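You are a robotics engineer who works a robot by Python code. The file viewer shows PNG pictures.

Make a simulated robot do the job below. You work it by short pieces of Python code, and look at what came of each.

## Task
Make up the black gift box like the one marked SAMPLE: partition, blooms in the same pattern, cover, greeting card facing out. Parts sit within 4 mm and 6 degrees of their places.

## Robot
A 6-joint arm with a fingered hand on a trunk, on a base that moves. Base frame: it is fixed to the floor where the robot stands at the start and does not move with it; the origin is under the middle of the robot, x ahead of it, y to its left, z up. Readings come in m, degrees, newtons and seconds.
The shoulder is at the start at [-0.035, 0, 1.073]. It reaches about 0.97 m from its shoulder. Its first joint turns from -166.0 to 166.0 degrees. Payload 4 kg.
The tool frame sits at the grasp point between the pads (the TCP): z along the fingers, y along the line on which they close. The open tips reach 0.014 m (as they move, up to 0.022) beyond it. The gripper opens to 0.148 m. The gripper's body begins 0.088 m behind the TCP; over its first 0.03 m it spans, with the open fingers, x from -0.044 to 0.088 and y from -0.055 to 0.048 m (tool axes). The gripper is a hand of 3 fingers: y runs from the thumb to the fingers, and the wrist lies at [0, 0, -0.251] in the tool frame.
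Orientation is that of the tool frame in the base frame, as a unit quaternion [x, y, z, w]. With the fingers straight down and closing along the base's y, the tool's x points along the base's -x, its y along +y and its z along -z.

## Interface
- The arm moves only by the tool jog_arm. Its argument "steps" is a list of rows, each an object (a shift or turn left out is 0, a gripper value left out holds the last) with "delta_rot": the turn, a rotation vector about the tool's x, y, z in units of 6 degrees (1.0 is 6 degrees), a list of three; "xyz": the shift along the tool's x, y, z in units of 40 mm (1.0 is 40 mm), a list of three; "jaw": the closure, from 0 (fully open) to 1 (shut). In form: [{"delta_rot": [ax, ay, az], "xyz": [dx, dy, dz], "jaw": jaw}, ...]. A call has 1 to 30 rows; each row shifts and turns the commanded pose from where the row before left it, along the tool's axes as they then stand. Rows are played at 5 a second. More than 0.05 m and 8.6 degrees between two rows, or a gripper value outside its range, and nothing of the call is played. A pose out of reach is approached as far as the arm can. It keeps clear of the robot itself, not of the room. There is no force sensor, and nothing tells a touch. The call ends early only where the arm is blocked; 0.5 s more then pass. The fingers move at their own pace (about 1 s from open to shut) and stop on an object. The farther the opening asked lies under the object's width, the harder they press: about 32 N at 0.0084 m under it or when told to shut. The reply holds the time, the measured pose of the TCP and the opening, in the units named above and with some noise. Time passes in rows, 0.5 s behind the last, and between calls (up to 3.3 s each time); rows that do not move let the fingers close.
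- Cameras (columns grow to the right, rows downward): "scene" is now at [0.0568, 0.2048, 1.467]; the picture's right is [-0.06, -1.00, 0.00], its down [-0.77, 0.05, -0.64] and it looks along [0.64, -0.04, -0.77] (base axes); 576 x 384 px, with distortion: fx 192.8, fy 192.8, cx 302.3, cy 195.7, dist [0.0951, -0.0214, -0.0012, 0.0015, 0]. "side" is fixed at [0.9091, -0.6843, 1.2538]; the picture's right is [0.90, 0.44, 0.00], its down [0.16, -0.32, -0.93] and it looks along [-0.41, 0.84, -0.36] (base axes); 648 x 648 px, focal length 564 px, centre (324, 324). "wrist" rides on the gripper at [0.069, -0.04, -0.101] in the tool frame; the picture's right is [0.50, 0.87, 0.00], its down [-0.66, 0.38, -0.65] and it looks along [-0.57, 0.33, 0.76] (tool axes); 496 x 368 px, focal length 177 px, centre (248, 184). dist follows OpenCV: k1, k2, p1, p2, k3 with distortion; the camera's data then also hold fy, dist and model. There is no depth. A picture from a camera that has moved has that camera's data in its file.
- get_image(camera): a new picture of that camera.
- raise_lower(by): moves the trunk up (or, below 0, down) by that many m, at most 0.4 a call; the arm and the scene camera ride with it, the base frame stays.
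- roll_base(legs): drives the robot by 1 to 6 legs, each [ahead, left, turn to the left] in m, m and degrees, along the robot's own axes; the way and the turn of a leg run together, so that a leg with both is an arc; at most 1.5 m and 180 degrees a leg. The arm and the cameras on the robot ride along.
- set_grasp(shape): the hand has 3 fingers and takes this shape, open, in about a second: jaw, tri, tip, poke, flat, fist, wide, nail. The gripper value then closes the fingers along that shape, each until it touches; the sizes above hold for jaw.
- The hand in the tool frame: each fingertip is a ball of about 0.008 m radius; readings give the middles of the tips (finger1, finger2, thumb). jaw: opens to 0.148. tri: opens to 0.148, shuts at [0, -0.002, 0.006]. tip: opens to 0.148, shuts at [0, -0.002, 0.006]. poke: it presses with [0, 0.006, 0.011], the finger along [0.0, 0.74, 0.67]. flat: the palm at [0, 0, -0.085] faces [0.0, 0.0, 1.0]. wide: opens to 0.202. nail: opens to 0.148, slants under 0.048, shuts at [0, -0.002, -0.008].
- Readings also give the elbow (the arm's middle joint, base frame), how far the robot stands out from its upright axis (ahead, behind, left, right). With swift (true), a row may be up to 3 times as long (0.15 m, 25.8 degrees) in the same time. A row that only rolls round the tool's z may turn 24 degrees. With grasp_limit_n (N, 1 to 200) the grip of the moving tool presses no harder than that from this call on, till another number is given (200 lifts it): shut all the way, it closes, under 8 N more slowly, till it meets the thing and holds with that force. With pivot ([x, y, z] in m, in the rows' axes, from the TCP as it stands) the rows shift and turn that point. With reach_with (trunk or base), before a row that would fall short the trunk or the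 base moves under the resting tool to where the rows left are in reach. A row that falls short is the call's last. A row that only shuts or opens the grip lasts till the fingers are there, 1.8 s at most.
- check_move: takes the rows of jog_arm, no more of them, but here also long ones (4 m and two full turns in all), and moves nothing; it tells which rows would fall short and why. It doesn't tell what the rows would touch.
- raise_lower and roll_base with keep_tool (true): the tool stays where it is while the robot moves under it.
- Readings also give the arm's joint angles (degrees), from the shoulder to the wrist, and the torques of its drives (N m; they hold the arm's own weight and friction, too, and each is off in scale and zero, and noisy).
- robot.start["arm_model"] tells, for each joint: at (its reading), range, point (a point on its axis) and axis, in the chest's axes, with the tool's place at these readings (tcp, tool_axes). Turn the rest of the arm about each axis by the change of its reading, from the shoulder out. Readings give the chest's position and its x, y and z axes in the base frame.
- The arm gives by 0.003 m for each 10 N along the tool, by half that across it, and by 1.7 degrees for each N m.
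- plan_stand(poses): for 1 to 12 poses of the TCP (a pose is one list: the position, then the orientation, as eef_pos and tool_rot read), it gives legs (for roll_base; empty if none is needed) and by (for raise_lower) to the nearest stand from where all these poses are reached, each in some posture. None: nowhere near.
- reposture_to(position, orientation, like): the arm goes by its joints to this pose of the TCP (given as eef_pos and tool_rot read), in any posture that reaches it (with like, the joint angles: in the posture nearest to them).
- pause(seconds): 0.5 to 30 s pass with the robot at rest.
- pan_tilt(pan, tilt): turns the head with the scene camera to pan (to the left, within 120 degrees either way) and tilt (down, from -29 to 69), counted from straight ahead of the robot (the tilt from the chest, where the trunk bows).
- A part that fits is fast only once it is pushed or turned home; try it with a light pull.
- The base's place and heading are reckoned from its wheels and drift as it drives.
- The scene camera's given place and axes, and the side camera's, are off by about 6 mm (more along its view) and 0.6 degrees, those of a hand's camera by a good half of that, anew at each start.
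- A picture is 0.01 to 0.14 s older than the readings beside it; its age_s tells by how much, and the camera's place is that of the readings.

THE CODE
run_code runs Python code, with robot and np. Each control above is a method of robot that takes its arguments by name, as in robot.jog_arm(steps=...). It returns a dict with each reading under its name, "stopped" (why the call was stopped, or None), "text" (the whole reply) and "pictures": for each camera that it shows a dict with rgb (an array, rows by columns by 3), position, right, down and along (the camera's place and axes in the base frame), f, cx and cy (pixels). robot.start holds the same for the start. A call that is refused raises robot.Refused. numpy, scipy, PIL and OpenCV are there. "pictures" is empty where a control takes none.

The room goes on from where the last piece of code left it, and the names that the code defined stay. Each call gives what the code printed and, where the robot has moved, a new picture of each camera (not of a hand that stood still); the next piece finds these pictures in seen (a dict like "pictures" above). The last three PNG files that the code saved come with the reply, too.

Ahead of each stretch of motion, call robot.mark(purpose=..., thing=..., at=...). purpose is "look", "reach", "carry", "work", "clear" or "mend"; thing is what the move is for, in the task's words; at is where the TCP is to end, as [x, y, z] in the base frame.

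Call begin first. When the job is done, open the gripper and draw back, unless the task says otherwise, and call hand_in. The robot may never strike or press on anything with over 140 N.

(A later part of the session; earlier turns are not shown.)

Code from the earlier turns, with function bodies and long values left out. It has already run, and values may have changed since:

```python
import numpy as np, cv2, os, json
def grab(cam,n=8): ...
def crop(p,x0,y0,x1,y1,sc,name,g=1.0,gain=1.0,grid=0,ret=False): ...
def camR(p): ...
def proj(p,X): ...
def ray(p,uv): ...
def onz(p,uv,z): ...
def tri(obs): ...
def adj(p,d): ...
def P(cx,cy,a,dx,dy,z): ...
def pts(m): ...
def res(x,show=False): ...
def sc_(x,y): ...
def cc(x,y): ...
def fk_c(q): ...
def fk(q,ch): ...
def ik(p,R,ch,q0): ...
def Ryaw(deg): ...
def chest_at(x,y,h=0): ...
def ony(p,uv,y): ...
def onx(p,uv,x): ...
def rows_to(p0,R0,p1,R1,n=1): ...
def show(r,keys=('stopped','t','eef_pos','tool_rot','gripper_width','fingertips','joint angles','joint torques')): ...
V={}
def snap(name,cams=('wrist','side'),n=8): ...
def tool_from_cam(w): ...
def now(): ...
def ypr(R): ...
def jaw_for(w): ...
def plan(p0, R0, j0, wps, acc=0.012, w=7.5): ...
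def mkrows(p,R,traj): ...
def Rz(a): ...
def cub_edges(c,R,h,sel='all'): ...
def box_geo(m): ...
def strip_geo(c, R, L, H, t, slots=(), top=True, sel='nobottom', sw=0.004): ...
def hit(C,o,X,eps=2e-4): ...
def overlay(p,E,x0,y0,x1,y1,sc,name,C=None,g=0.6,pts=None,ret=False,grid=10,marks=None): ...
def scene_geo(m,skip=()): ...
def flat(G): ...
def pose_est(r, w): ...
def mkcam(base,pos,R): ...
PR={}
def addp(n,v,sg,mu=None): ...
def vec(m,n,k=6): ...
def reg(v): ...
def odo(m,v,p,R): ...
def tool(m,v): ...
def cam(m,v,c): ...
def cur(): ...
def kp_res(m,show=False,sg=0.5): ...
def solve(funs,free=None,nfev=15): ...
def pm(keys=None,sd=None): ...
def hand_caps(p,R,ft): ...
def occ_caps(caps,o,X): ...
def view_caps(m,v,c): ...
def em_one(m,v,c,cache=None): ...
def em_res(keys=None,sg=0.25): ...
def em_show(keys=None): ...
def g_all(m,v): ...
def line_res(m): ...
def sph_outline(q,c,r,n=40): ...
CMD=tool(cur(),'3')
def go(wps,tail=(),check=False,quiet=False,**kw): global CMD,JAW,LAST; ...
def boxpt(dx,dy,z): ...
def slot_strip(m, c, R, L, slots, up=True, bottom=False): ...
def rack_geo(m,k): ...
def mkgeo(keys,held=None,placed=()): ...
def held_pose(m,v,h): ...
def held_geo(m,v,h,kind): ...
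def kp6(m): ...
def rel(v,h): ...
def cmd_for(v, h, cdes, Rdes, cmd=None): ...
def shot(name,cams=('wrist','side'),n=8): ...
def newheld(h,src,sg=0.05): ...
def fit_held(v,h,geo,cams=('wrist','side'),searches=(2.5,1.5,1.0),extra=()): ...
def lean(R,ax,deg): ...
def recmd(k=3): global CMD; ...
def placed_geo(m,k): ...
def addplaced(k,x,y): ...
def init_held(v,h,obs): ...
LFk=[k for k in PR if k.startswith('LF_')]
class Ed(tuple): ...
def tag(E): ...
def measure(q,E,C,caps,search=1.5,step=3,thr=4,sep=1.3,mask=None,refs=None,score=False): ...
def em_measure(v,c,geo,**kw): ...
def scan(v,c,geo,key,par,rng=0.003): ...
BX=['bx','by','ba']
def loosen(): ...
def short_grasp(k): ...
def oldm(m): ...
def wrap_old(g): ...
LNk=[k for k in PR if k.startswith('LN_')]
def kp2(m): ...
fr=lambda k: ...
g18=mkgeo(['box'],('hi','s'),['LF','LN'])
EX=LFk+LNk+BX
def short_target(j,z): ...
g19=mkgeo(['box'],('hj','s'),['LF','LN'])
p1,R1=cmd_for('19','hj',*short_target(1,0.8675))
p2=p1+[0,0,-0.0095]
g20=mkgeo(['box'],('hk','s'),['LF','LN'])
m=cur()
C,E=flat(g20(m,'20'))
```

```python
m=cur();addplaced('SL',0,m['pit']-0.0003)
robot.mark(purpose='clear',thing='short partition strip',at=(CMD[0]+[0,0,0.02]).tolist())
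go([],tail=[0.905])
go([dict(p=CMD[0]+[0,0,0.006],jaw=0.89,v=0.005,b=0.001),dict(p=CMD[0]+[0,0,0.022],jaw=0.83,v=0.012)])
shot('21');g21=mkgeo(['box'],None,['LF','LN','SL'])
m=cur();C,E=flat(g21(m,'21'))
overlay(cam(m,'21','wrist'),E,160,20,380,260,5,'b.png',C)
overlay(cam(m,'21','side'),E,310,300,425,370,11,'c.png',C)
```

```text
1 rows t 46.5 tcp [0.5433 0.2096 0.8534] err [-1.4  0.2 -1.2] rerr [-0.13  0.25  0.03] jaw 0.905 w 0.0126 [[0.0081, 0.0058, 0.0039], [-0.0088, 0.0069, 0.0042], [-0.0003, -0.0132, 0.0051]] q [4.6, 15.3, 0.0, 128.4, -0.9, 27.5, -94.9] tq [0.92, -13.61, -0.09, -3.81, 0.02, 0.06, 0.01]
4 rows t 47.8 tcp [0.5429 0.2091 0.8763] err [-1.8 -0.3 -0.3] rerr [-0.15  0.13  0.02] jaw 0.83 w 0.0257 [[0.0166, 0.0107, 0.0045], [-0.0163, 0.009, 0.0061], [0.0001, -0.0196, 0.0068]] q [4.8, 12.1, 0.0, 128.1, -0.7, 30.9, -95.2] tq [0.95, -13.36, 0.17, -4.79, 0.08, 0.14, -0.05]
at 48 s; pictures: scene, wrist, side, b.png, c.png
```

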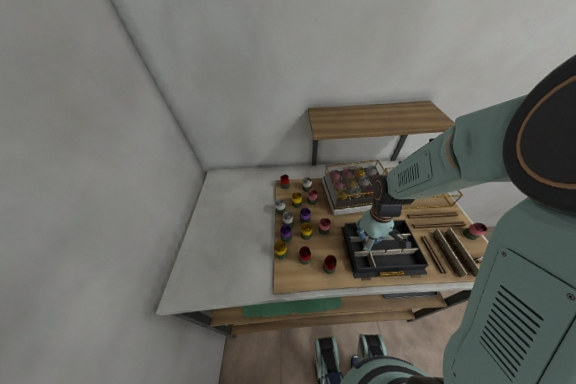

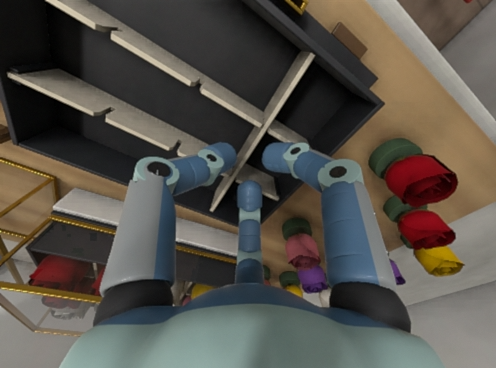

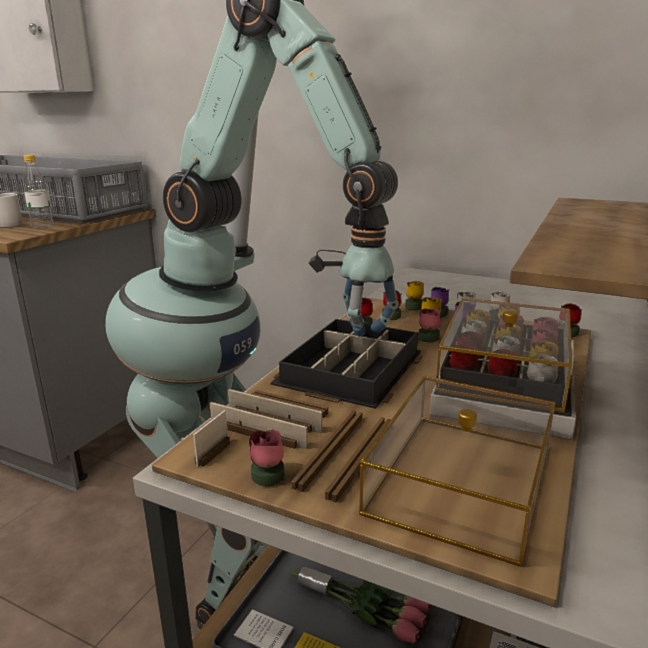

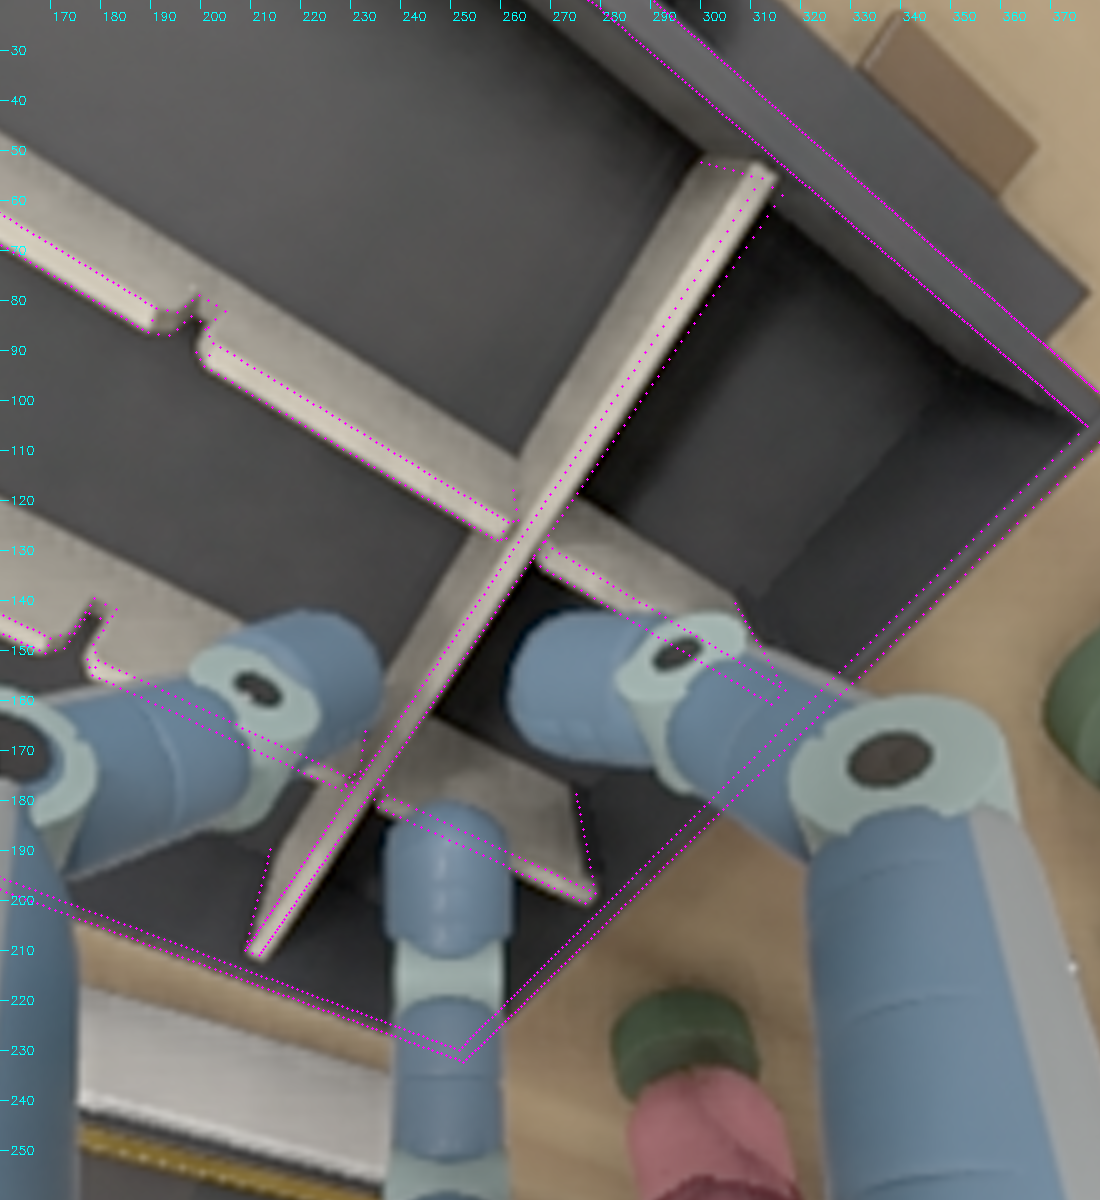

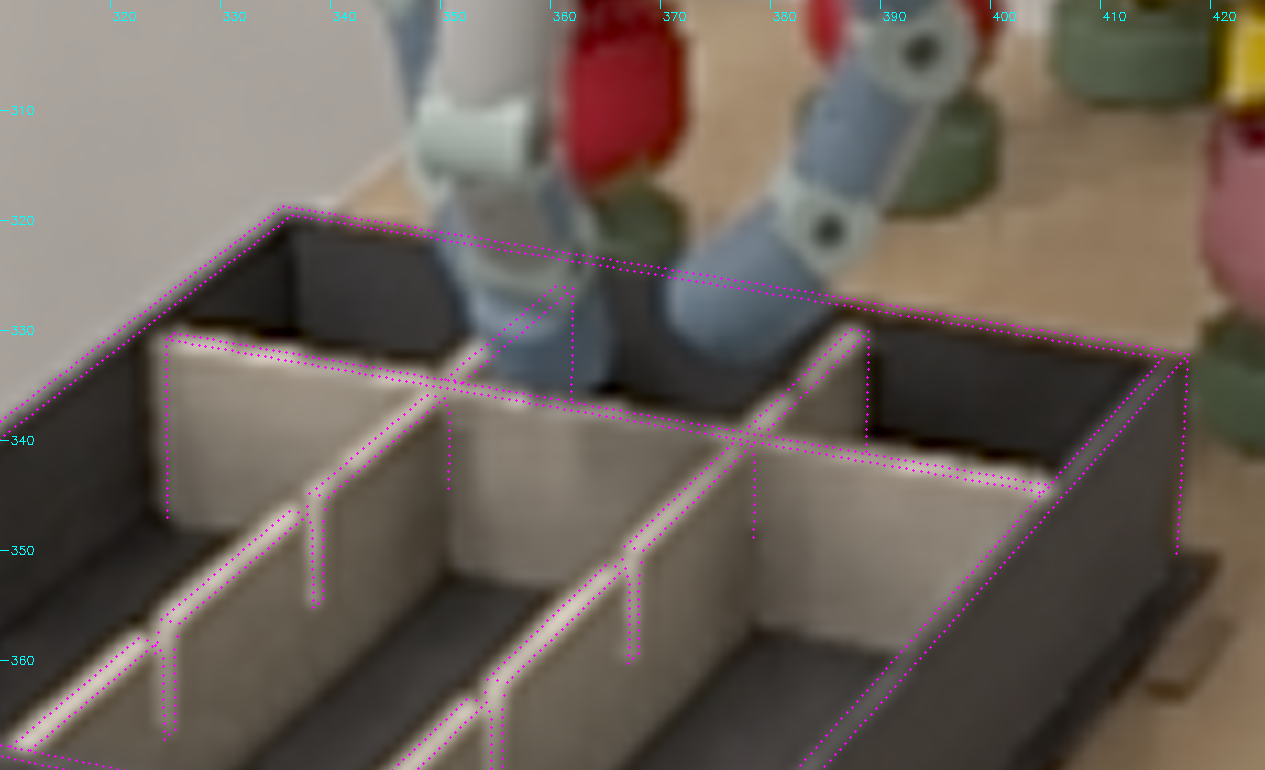

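```python
def fit_scene(v,geo,extra,cams=('wrist','side'),searches=(2.0,1.2,1.0)):
    for s_ in searches:
        for c in cams: em_measure(v,c,geo,search=s_,step=2,thr=3)
        sd=solve([em_res([(v,c) for c in cams])],free=lambda k:k.startswith('v%s_'%v) or k in extra,nfev=8)
    em_show([(v,c) for c in cams]);pm(extra)
SLk=[k for k in PR if k.startswith('SL_')];loosen();fit_scene('21',g21,EX+SLk)
recmd(3)
pg,Rg=short_grasp('s2');pg+=[0.0005,0.0002,0]
robot.mark(purpose='reach',thing='second short partition strip',at=pg.tolist())
go([dict(p=CMD[0]+[0,-0.02,0.012],v=0.03,b=0.02,jaw=0.80),dict(p=pg+[0,0.01,0.05],R=Rg,b=0.02),dict(p=pg+[0,0,0.026],v=0.018,b=0.008),dict(p=pg,v=0.012)])
shot('22');g22=mkgeo(['s2','s3']);fit_scene('22',g22,[],('wrist',));m=cur();p,R=tool(m,'22');t_=R.T@(np.array([m['s2x'],m['s2y'],m['zb']+m['sh']])-p);print('strip in tool',t_)
assert abs(t_[1]+0.003)<0.0016
go([],tail=[0.965],grasp_limit_n=8)
ph=boxpt(0,0.0032,0.888);Rh=Ryaw(np.degrees(m['ba'])+0.4)
robot.mark(purpose='carry',thing='second short partition strip',at=ph.tolist())
go([dict(p=CMD[0]+[0,0,0.02],v=0.01,b=0.005),dict(p=CMD[0]+[0,0,0.060],v=0.025,b=0.025),dict(p=ph+[0,-0.02,0.011],R=Rh,v=0.04,b=0.02),dict(p=ph,v=0.015)])
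shot('23');newheld('hl',[t_[0],-0.0032,t_[2],-0.02,-0.01,0]);g23=mkgeo(['box'],('hl','s'),['LF','LN','SL']);loosen()
c,R=fit_held('23','hl',g23,extra=EX+SLk,searches=(2.5,2.0));scan('23','wrist',g23,'held','hl0');c,R=fit_held('23','hl',g23,extra=EX+SLk,searches=(1.2,1.0));pm(EX+SLk)
m=cur();C,E=flat(g23(m,'23'))
overlay(cam(m,'23','wrist'),E,100,0,420,260,4,'b.png',C)
overlay(cam(m,'23','side'),E,290,295,425,390,10,'c.png',C)
```

```text
21 wrist 1092 mad 0.15 rms 0.21 | 21 side 166 mad 0.22 rms 0.28 | 
LF_x=0.0272 LF_y=-0.0002 LF_z=0.8489 LF_w=-0.0021 LF_r=-0.0131 LF_p=0.0006 LN_x=-0.0276 LN_y=-0.0007 LN_z=0.8484 LN_w=-0.0025 LN_r=-0.0197 LN_p=0.0084 bx=0.5437 by=0.1522 ba=0.4139 SL_x=-0.0007 SL_y=0.0539 SL_z=0.8498 SL_w=0.0166 SL_r=0.0377 SL_p=-0.0071
offset [-1.5919  0.07   -0.9227] [-0.1333  0.2111  0.0236]
13 rows t 50.6 tcp [ 0.5125 -0.0589  0.84  ] err [ 0.8  0.7 -0.3] rerr [0.08 0.24 0.41] jaw 0.8 w 0.0314 [[0.0195, 0.0122, 0.0051], [-0.018, 0.0112, 0.0059], [-0.0002, -0.0233, 0.0061]] q [41.8, 27.1, 0.0, 112.8, 11.5, 33.6, -142.1] tq [1.71, -17.77, 0.24, -4.54, 0.04, -0.06, -0.03]
22 wrist 391 mad 0.06 rms 0.12 | 
zb=0.8103 bx=0.5437 by=0.1522 ba=0.4139 bl=0.2241 bw=0.1690 bh=0.0420 s1x=0.5110 s1y=-0.0178 s1a=0.4453 s2x=0.5113 s2y=-0.0628 s2a=0.3976 s3x=0.5115 s3y=-0.1078 s3a=0.4073 sl=0.1585 sh=0.0335 l1x=0.6213 l1y=-0.0970 l1a=0.3267 l2x=0.6662 l2y=-0.0968 l2a=0.3580 ll=0.2146 lh=0.0334 kx=0.4818 ky=-0.1728 ka=0.3977 kl=0.0679 kh=0.0498 cx=0.7965 cy=-0.0824 ca=-0.0665 cl=0.2307 cw=0.1745 ch=0.0704 bt=0.0034 bf=0.0052 st=0.0032 kt=0.0023 W0=-0.0008 S0=-0.0020 C0=-0.0021 W1=0.0002 S1=0.0050 C1=0.0004 W2=-0.0005 S2=0.0037 C2=-0.0118 W3=0.0050 S3=-0.0031 C3=0.0011 W4=-0.0024 S4=-0.0092 C4=0.0036 W5=-0.0056 S5=0.0050 C5=-0.0007 O0=-0.0042 O1=-0.0042 O2=0.0011 pit=0.0550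 sw=0.0020 mw=0.0040 md=0.0036 sd=0.0172 ha0=0.0002 ha1=-0.0061 ha2=-0.0031 ha3=-0.0749 ha4=-0.0178 ha5=0.0346 hb0=0.0008 hb1=-0.0058 hb2=-0.0027 hb3=-0.0744 hb4=-0.0209 hb5=0.0320 hc0=0.0007 hc1=-0.0057 hc2=-0.0025 hc3=-0.0736 hc4=-0.0279 hc5=0.0336 hd0=0.0010 hd1=-0.0060 hd2=-0.0030 hd3=-0.0781 hd4=-0.0292 hd5=0.0318 LF_x=0.0272 LF_y=-0.0002 LF_z=0.8489 LF_w=-0.0021 LF_r=-0.0131 LF_p=0.0006 he0=0.0005 he1=-0.0065 he2=-0.0026 he3=-0.1421 he4=-0.0692 he5=0.0286 hf0=0.0005 hf1=-0.0066 hf2=-0.0025 hf3=-0.1414 hf4=-0.0629 hf5=0.0326 hg0=0.0011 hg1=-0.0063 hg2=-0.0024 hg3=-0.1375 hg4=-0.0637 hg5=0.0339 hh0=0.0013 hh1=-0.0065 hh2=-0.0030 hh3=-0.1356 hh4=-0.0630 hh5=0.0309 LN_x=-0.0276 LN_y=-0.0007 LN_z=0.8484 LN_w=-0.0025 LN_r=-0.0197 LN_p=0.0084 obx=0.5450 oby=0.1524 oba=0.3209 hi0=0.0007 hi1=-0.0032 hi2=-0.0035 hi3=-0.0203 hi4=-0.0150 hi5=-0.0047 hj0=0.0007 hj1=-0.0032 hj2=-0.0035 hj3=-0.0194 hj4=-0.0146 hj5=-0.0012 hk0=0.0008 hk1=-0.0032 hk2=-0.0036 hk3=-0.0211 hk4=-0.0164 hk5=-0.0006 SL_x=-0.0007 SL_y=0.0539 SL_z=0.8498 SL_w=0.0166 SL_r=0.0377 SL_p=-0.0071
strip in tool [ 0.0021 -0.0037 -0.0041]
1 rows t 51.9 tcp [ 0.5127 -0.0592  0.8406] err [1.  0.4 0.4] rerr [-0.03  0.14  0.42] jaw 0.965 w 0.0085 [[0.0071, 0.0045, 0.0036], [-0.0062, 0.0039, 0.0041], [0.0, -0.0097, 0.0052]] q [41.8, 27.0, 0.0, 112.8, 11.5, 33.5, -142.1] tq [1.99, -17.22, 0.26, -4.41, 0.07, 0.17, -0.04]
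13 rows t 54.9 tcp [0.5458 0.1558 0.8888] err [2.1 0.4 0.8] rerr [-0.04  0.22 -0.05] jaw 0.965 w 0.0075 [[0.0067, 0.0036, 0.0039], [-0.0069, 0.0034, 0.004], [0.0, -0.0097, 0.0052]] q [13.7, 11.6, 0.0, 126.0, 4.0, 33.2, -107.9] tq [0.81, -13.34, -0.02, -4.69, 0.1, -0.06, -0.04]
23 wrist 1142 mad 0.14 rms 0.23 | 23 side 179 mad 0.20 rms 0.27 | 
in hand [ 0.002  -0.0039 -0.0044 -0.0643  0.0024  0.022 ] sd [0.1 0.1 0.2 2.3 2.9 1.1] dv [ 0.2 -0.  -0.1  0.9  0.2  0.3]
top mid in box [ 0.0002 -0.0003  0.8931] euler [ -3.6937  -0.406  179.1937]
scan hl0 0.2 [0.16 0.16 0.17 0.22 0.29 0.34 0.49 0.82 1.   0.69 0.39 0.34 0.29 0.3  0.36 0.35]
23 wrist 1151 mad 0.14 rms 0.20 | 23 side 179 mad 0.19 rms 0.25 | 
in hand [ 0.0021 -0.0039 -0.0044 -0.0643  0.0007  0.0228] sd [0.1 0.1 0.2 2.3 2.8 1. ] dv [ 0.2 -0.1 -0.1  0.9  0.3  0.2]
top mid in box [ 0.0001 -0.0003  0.8932] euler [ -3.6971  -0.315  179.15  ]
LF_x=0.0271 LF_y=-0.0004 LF_z=0.8492 LF_w=-0.0013 LF_r=-0.0080 LF_p=-0.0001 LN_x=-0.0277 LN_y=-0.0007 LN_z=0.8490 LN_w=-0.0008 LN_r=-0.0094 LN_p=0.0019 bx=0.5439 by=0.1521 ba=0.3291 SL_x=-0.0004 SL_y=0.0528 SL_z=0.8511 SL_w=0.0172 SL_r=0.0161 SL_p=-0.0017
at 55 s; pictures: scene, wrist, side, b.png, c.png
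```

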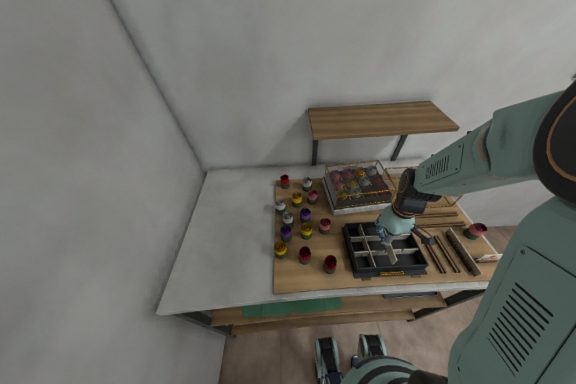

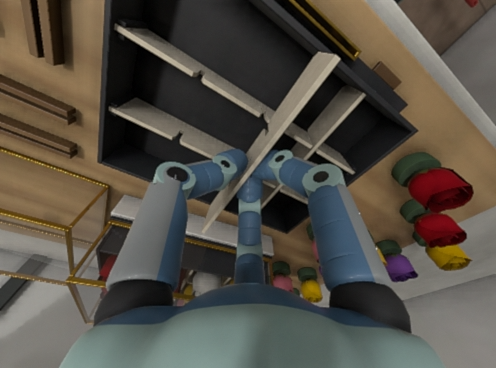

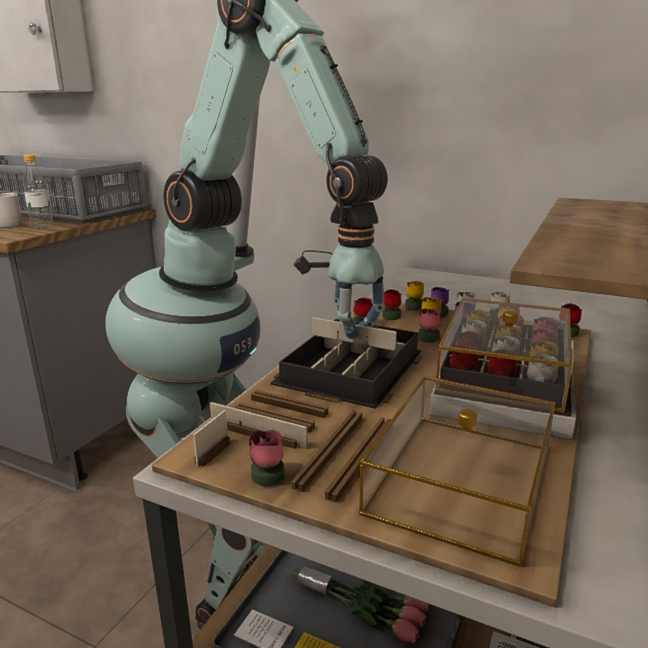

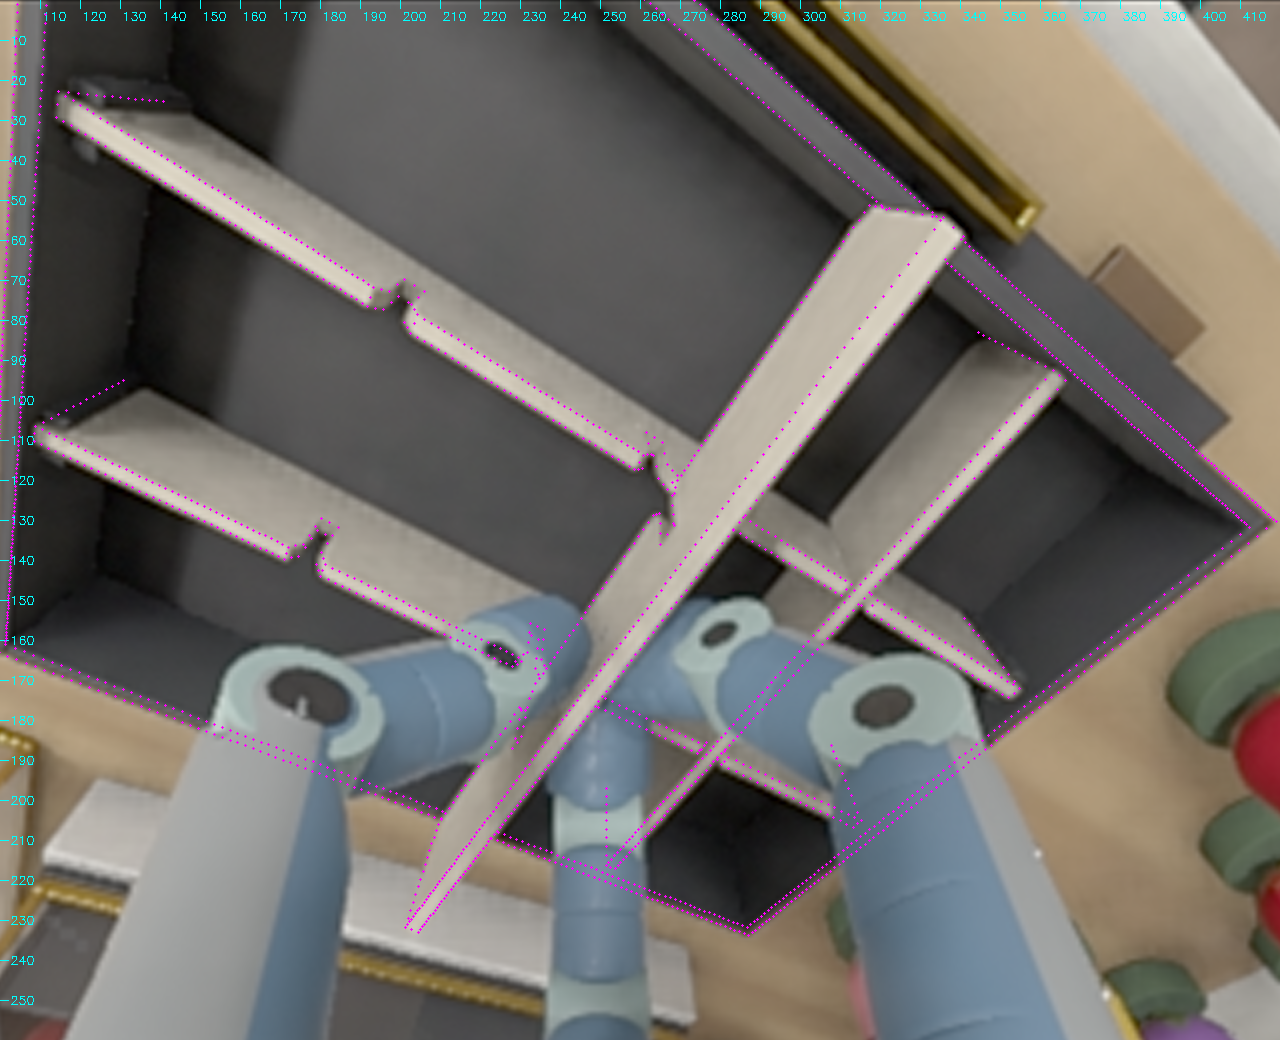

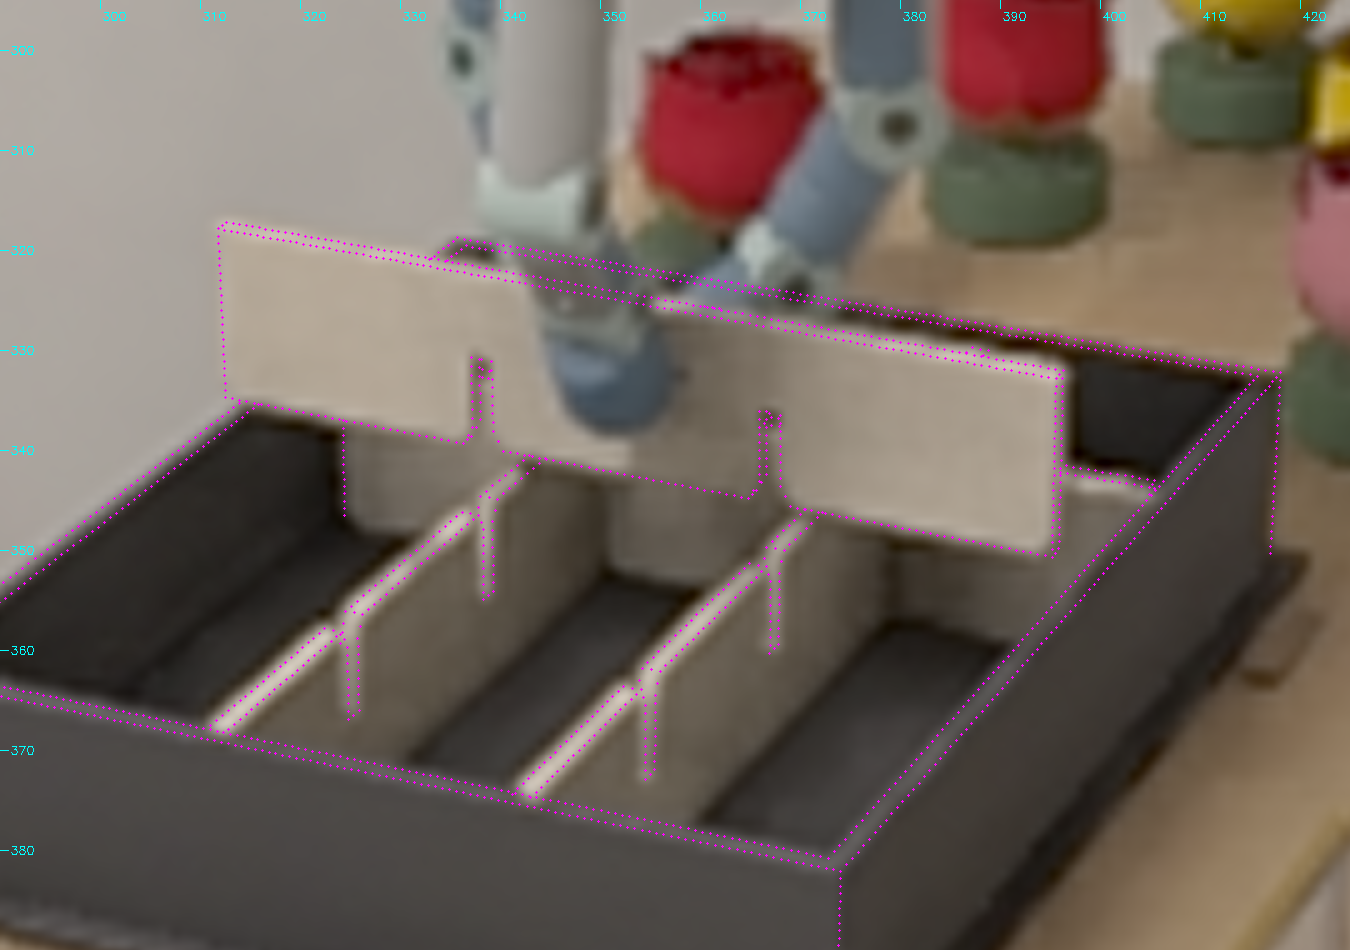

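```python
for k in SLk: PR[k][0]=PR[k][1]
PR['SL_y'][2]=0.0006;PR['SL_z'][2]=0.002
def insert_short(v0,h0,j,placed,names,hs):
    ex=EX+[k for k in PR if k[:3] in[p+'_' for p in placed if p[0]=='S']]
    p1,R1=cmd_for(v0,h0,*short_target(j,0.889));p2=p1+[0,0,-0.0195]
    go([dict(p=p1,R=R1,v=0.003,b=0.001),dict(p=p2,v=0.006)])
    shot(names[0]);newheld(hs[0],vec(cur(),h0));g=mkgeo(['box'],(hs[0],'s'),placed);loosen()
    c,R=fit_held(names[0],hs[0],g,extra=ex);tg=short_target(j,0)[0];print('target',np.array(tg))
    assert abs(c[:2]-tg[:2]).max()<0.0025 and abs(vec(cur(),hs[0])-vec(cur(),h0))[:3].max()<0.0012
    p1,R1=cmd_for(names[0],hs[0],*short_target(j,0.8675));p2=p1+[0,0,-0.0095]
    go([dict(p=p1,R=R1,v=0.002,b=0.0005),dict(p=p2,v=0.004)])
    shot(names[1]);newheld(hs[1],vec(cur(),hs[0]));g=mkgeo(['box'],(hs[1],'s'),placed);loosen()
    c,R=fit_held(names[1],hs[1],g,extra=ex);pm(ex)
    m=cur();C,E=flat(g(m,names[1]))
    overlay(cam(m,names[1],'wrist'),E,140,20,420,260,4.5,'b.png',C)
    crop(V[names[1]]['side'],280,305,425,395,9,'c.png',g=0.6,grid=10)
robot.mark(purpose='carry',thing='second short partition strip',at=boxpt(0.002,0.004,0.854).tolist())
insert_short('23','hl',0,['LF','LN','SL'],['24','25'],['hm','hn'])
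```

```text
6 rows t 56.5 tcp [0.5443 0.1545 0.8645] err [ 0.8 -0.3  0.4] rerr [0.1  0.16 0.13] jaw 0.965 w 0.0075 [[0.0067, 0.0036, 0.0039], [-0.0069, 0.0034, 0.004], [0.0, -0.0097, 0.0052]] q [11.6, 14.2, 0.0, 127.8, -3.3, 27.5, -100.9] tq [1.62, -13.61, 0.32, -4.02, -0.02, 0.06, -0.04]
24 wrist 1235 mad 0.16 rms 0.23 | 24 side 174 mad 0.18 rms 0.25 | 
in hand [ 0.0023 -0.0036 -0.004  -0.0417 -0.0133  0.0219] sd [0.1 0.1 0.2 2.3 2.4 0.9] dv [-0.  -0.1 -0.3  1.   1.4 -0.1]
top mid in box [-0.0016 -0.0014  0.8684] euler [   1.1405    0.8097 -179.5349]
target [-0.0001 -0.0005  0.    ]
4 rows t 57.5 tcp [0.5447 0.1551 0.854 ] err [-0.2 -0.7  0.2] rerr [ 0.04 -0.19  0.28] jaw 0.965 w 0.0074 [[0.0067, 0.0036, 0.0039], [-0.0071, 0.0038, 0.0051], [0.0004, -0.0106, 0.0053]] q [12.0, 16.0, 0.0, 127.4, -1.1, 26.9, -103.1] tq [0.59, -14.51, 0.16, -3.15, -0.04, -0.04, 0.0]
25 wrist 1330 mad 0.15 rms 0.24 | 25 side 176 mad 0.22 rms 0.29 | 
in hand [ 0.0023 -0.0039 -0.0044 -0.0375 -0.0124  0.0222] sd [0.1 0.1 0.2 2.3 2.5 1. ] dv [ 0.6 -0.1 -0.   0.8  0.7  1.1]
top mid in box [-0.0005 -0.0006  0.8585] euler [   0.3096    0.3313 -179.5519]
LF_x=0.0271 LF_y=-0.0003 LF_z=0.8490 LF_w=0.0004 LF_r=-0.0102 LF_p=-0.0012 LN_x=-0.0278 LN_y=-0.0008 LN_z=0.8490 LN_w=-0.0007 LN_r=-0.0119 LN_p=0.0006 bx=0.5437 by=0.1519 ba=0.3424 SL_x=-0.0007 SL_y=0.0542 SL_z=0.8492 SL_w=0.0164 SL_r=0.0269 SL_p=-0.0021
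at 58 s; pictures: scene, wrist, side, b.png, c.png
```

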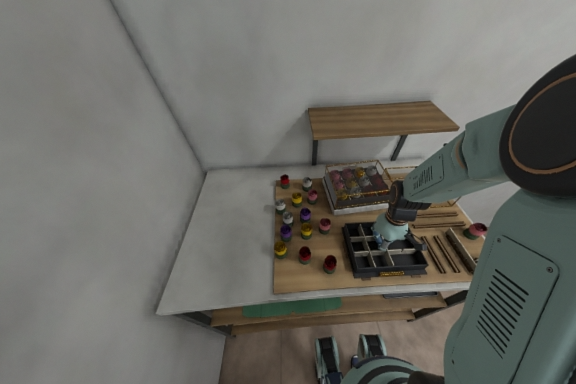

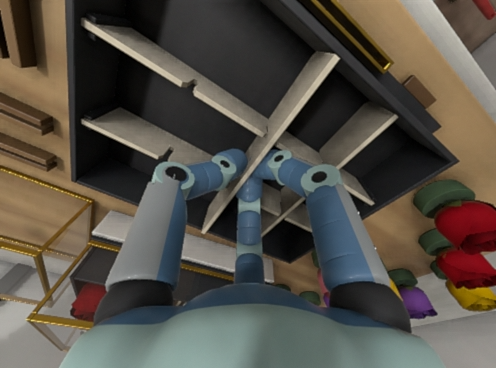

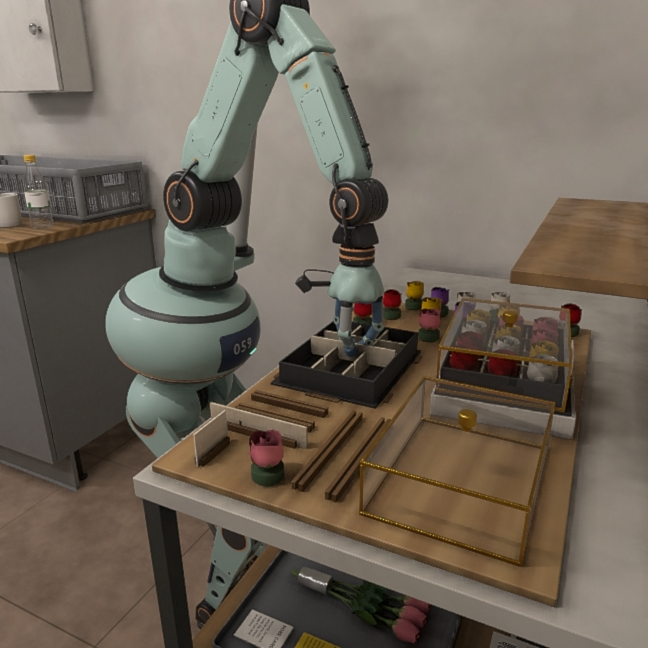

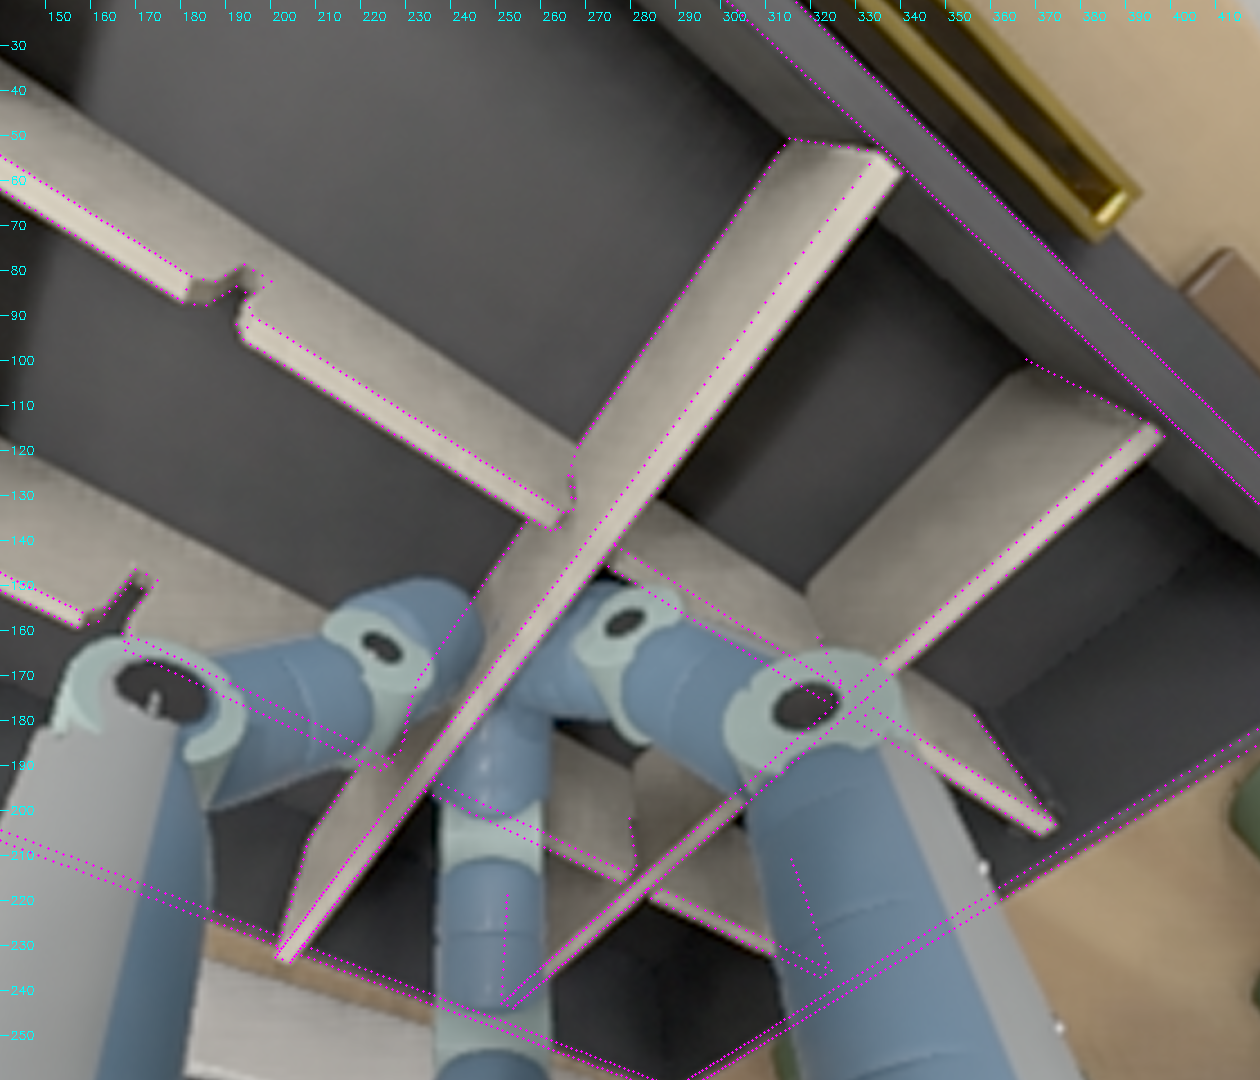

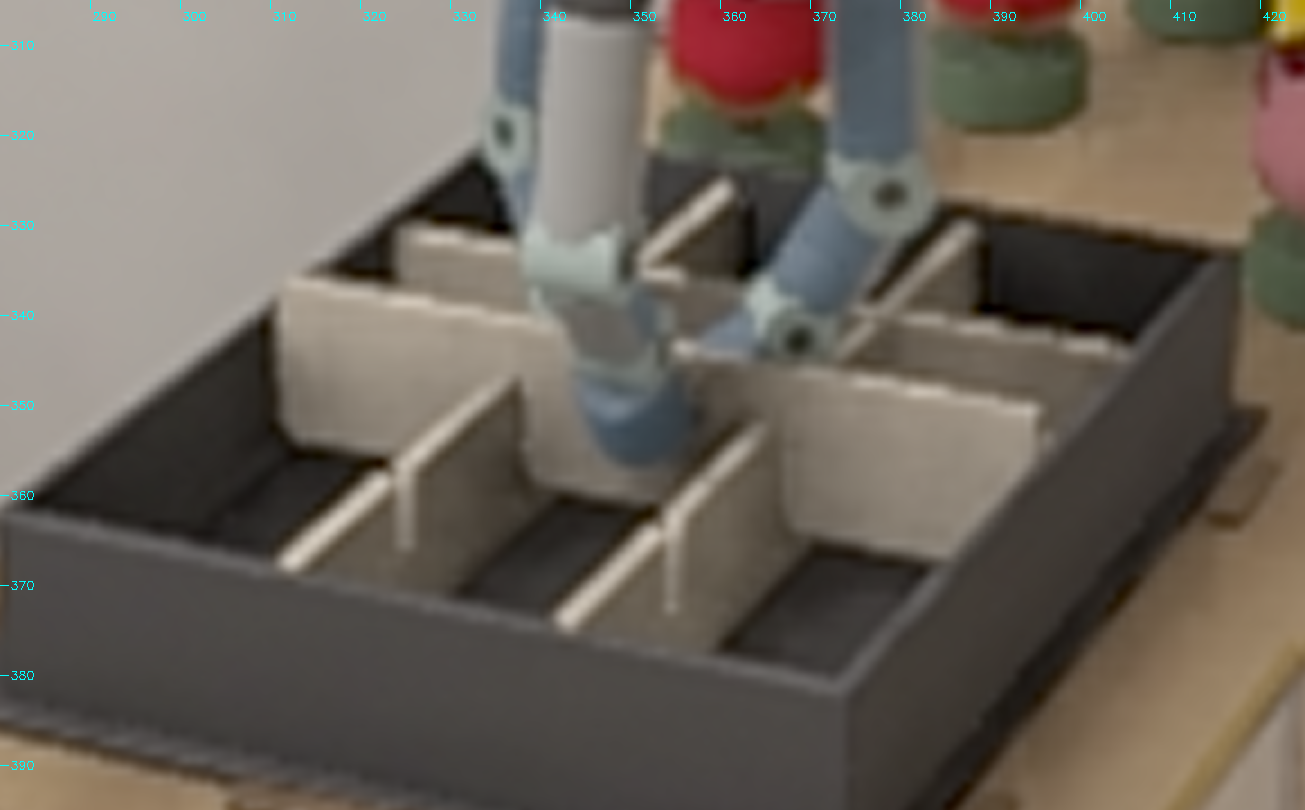

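```python
m=cur();addplaced('SM',0,-0.0005);PR['SM_y'][2]=0.0006;PR['SM_z'][2]=0.002;SMk=[k for k in PR if k.startswith('SM_')]
robot.mark(purpose='clear',thing='second short partition strip',at=(CMD[0]+[0,0,0.03]).tolist())
go([],tail=[0.905])
pg,Rg=short_grasp('s3');pg+=[-0.0008,-0.0004,0]
robot.mark(purpose='reach',thing='third short partition strip',at=pg.tolist())
go([dict(p=CMD[0]+[0,0,0.006],jaw=0.89,v=0.005,b=0.001),dict(p=CMD[0]+[0,0,0.036],jaw=0.80,v=0.015,b=0.012),dict(p=pg+[0,0.01,0.05],R=Rg,b=0.02),dict(p=pg+[0,0,0.026],v=0.018,b=0.008),dict(p=pg,v=0.012)])
shot('26');g26=mkgeo(['s3','k']);fit_scene('26',g26,['kx','ky','ka'],('wrist',));m=cur();p,R=tool(m,'26');t_=R.T@(np.array([m['s3x'],m['s3y'],m['zb']+m['sh']])-p);print('strip in tool',t_)
C,E=flat(mkgeo(['box'],None,['LF','LN','SL','SM'])(m,'26'))
overlay(cam(m,'26','side'),E,280,305,425,395,9,'a.png',C)
assert abs(t_[1]+0.003)<0.0016
go([],tail=[0.965],grasp_limit_n=8)
ph=boxpt(0,-m['pit']+0.0032,0.888);Rh=lean(Ryaw(np.degrees(m['ba'])+0.4),[1,0,0],-1.5)
robot.mark(purpose='carry',thing='third short partition strip',at=ph.tolist())
go([dict(p=CMD[0]+[0,0,0.02],v=0.01,b=0.005),dict(p=CMD[0]+[0,0,0.060],v=0.025,b=0.025),dict(p=ph+[0,-0.02,0.011],R=Rh,v=0.04,b=0.02),dict(p=ph,v=0.015)])
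shot('27');newheld('ho',[t_[0],-0.0035,t_[2],-0.04,-0.01,0.01]);g27=mkgeo(['box'],('ho','s'),['LF','LN','SL','SM']);loosen();ex=EX+SLk+SMk
c,R=fit_held('27','ho',g27,extra=ex,searches=(2.5,2.0));scan('27','wrist',g27,'held','ho0');c,R=fit_held('27','ho',g27,extra=ex,searches=(1.2,1.0));pm(ex)
m=cur();C,E=flat(g27(m,'27'))
overlay(cam(m,'27','wrist'),E,130,0,450,260,4,'b.png',C)
overlay(cam(m,'27','side'),E,280,305,425,395,9,'c.png',C)
```

```text
1 rows t 58.6 tcp [0.5447 0.1551 0.8544] err [-0.2 -0.7  0.6] rerr [ 0.04 -0.23  0.28] jaw 0.905 w 0.0133 [[0.0097, 0.005, 0.0051], [-0.0105, 0.0052, 0.0049], [0.0001, -0.0133, 0.0052]] q [12.0, 15.9, 0.0, 127.4, -1.1, 26.9, -103.1] tq [0.77, -14.28, -0.03, -4.04, 0.08, 0.02, 0.04]
16 rows t 62.1 tcp [ 0.513  -0.1061  0.8397] err [ 2.3 -0.9 -0.6] rerr [-0.07  0.31  0.17] jaw 0.8 w 0.0298 [[0.019, 0.0114, 0.0045], [-0.0204, 0.0106, 0.0055], [-0.0004, -0.0236, 0.0058]] q [45.8, 30.8, 0.0, 106.0, 11.2, 37.0, -145.3] tq [2.34, -18.59, -0.26, -4.39, 0.09, -0.09, -0.09]
26 wrist 482 mad 0.10 rms 0.20 | 
kx=0.4821 ky=-0.1729 ka=0.5719
strip in tool [ 0.0015 -0.0015 -0.0042]
1 rows t 63.6 tcp [ 0.5127 -0.106   0.8397] err [ 2.  -0.8 -0.6] rerr [-0.06  0.32  0.17] jaw 0.965 w 0.011 [[0.0073, 0.0049, 0.0025], [-0.006, 0.0051, 0.0029], [-0.0003, -0.0097, 0.0044]] q [45.8, 30.8, 0.0, 106.1, 11.2, 37.0, -145.3] tq [2.53, -18.2, -0.03, -4.76, -0.01, 0.05, 0.06]
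12 rows t 66.5 tcp [0.5454 0.0997 0.8878] err [ 1.4 -0.4 -0.2] rerr [0.16 0.31 0.1 ] jaw 0.965 w 0.0094 [[0.0064, 0.0054, 0.0029], [-0.0059, 0.0044, 0.0031], [0.0002, -0.0098, 0.0045]] q [20.9, 13.7, 0.0, 123.2, 3.8, 33.9, -115.0] tq [2.23, -14.55, -0.21, -5.04, 0.01, 0.12, 0.01]
27 wrist 1148 mad 0.14 rms 0.25 | 27 side 162 mad 0.22 rms 0.34 | 
in hand [ 0.0018 -0.0037 -0.0046 -0.0864 -0.0021  0.0128] sd [0.1 0.1 0.2 2.3 2.9 1. ] dv [ 0.9  0.  -0.2  1.   0.6 -0.1]
top mid in box [ 0.0003 -0.0558  0.8923] euler [ -3.6704  -0.2495 179.7505]
scan ho0 0.0 [0.2  0.22 0.23 0.26 0.32 0.38 0.51 0.86 1.   0.64 0.38 0.34 0.29 0.26 0.3  0.36]
27 wrist 1151 mad 0.14 rms 0.23 | 27 side 156 mad 0.22 rms 0.26 | 
in hand [ 0.0018 -0.0037 -0.0046 -0.0863 -0.0022  0.0128] sd [0.1 0.1 0.2 2.3 2.9 1. ] dv [ 1.   0.1 -0.2  1.   0.6 -0.2]
top mid in box [ 0.0003 -0.0558  0.8923] euler [ -3.6642  -0.2463 179.7509]
LF_x=0.0270 LF_y=-0.0011 LF_z=0.8492 LF_w=0.0004 LF_r=-0.0012 LF_p=0.0007 LN_x=-0.0278 LN_y=-0.0008 LN_z=0.8491 LN_w=-0.0016 LN_r=-0.0035 LN_p=0.0039 bx=0.5440 by=0.1521 ba=0.3500 SL_x=-0.0008 SL_y=0.0543 SL_z=0.8485 SL_w=0.0061 SL_r=0.0448 SL_p=-0.0079 SM_x=0.0020 SM_y=-0.0005 SM_z=0.8496 SM_w=0.0022 SM_r=0.0222 SM_p=-0.0017
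at 67 s; pictures: scene, wrist, side, a.png, b.png, c.png
```

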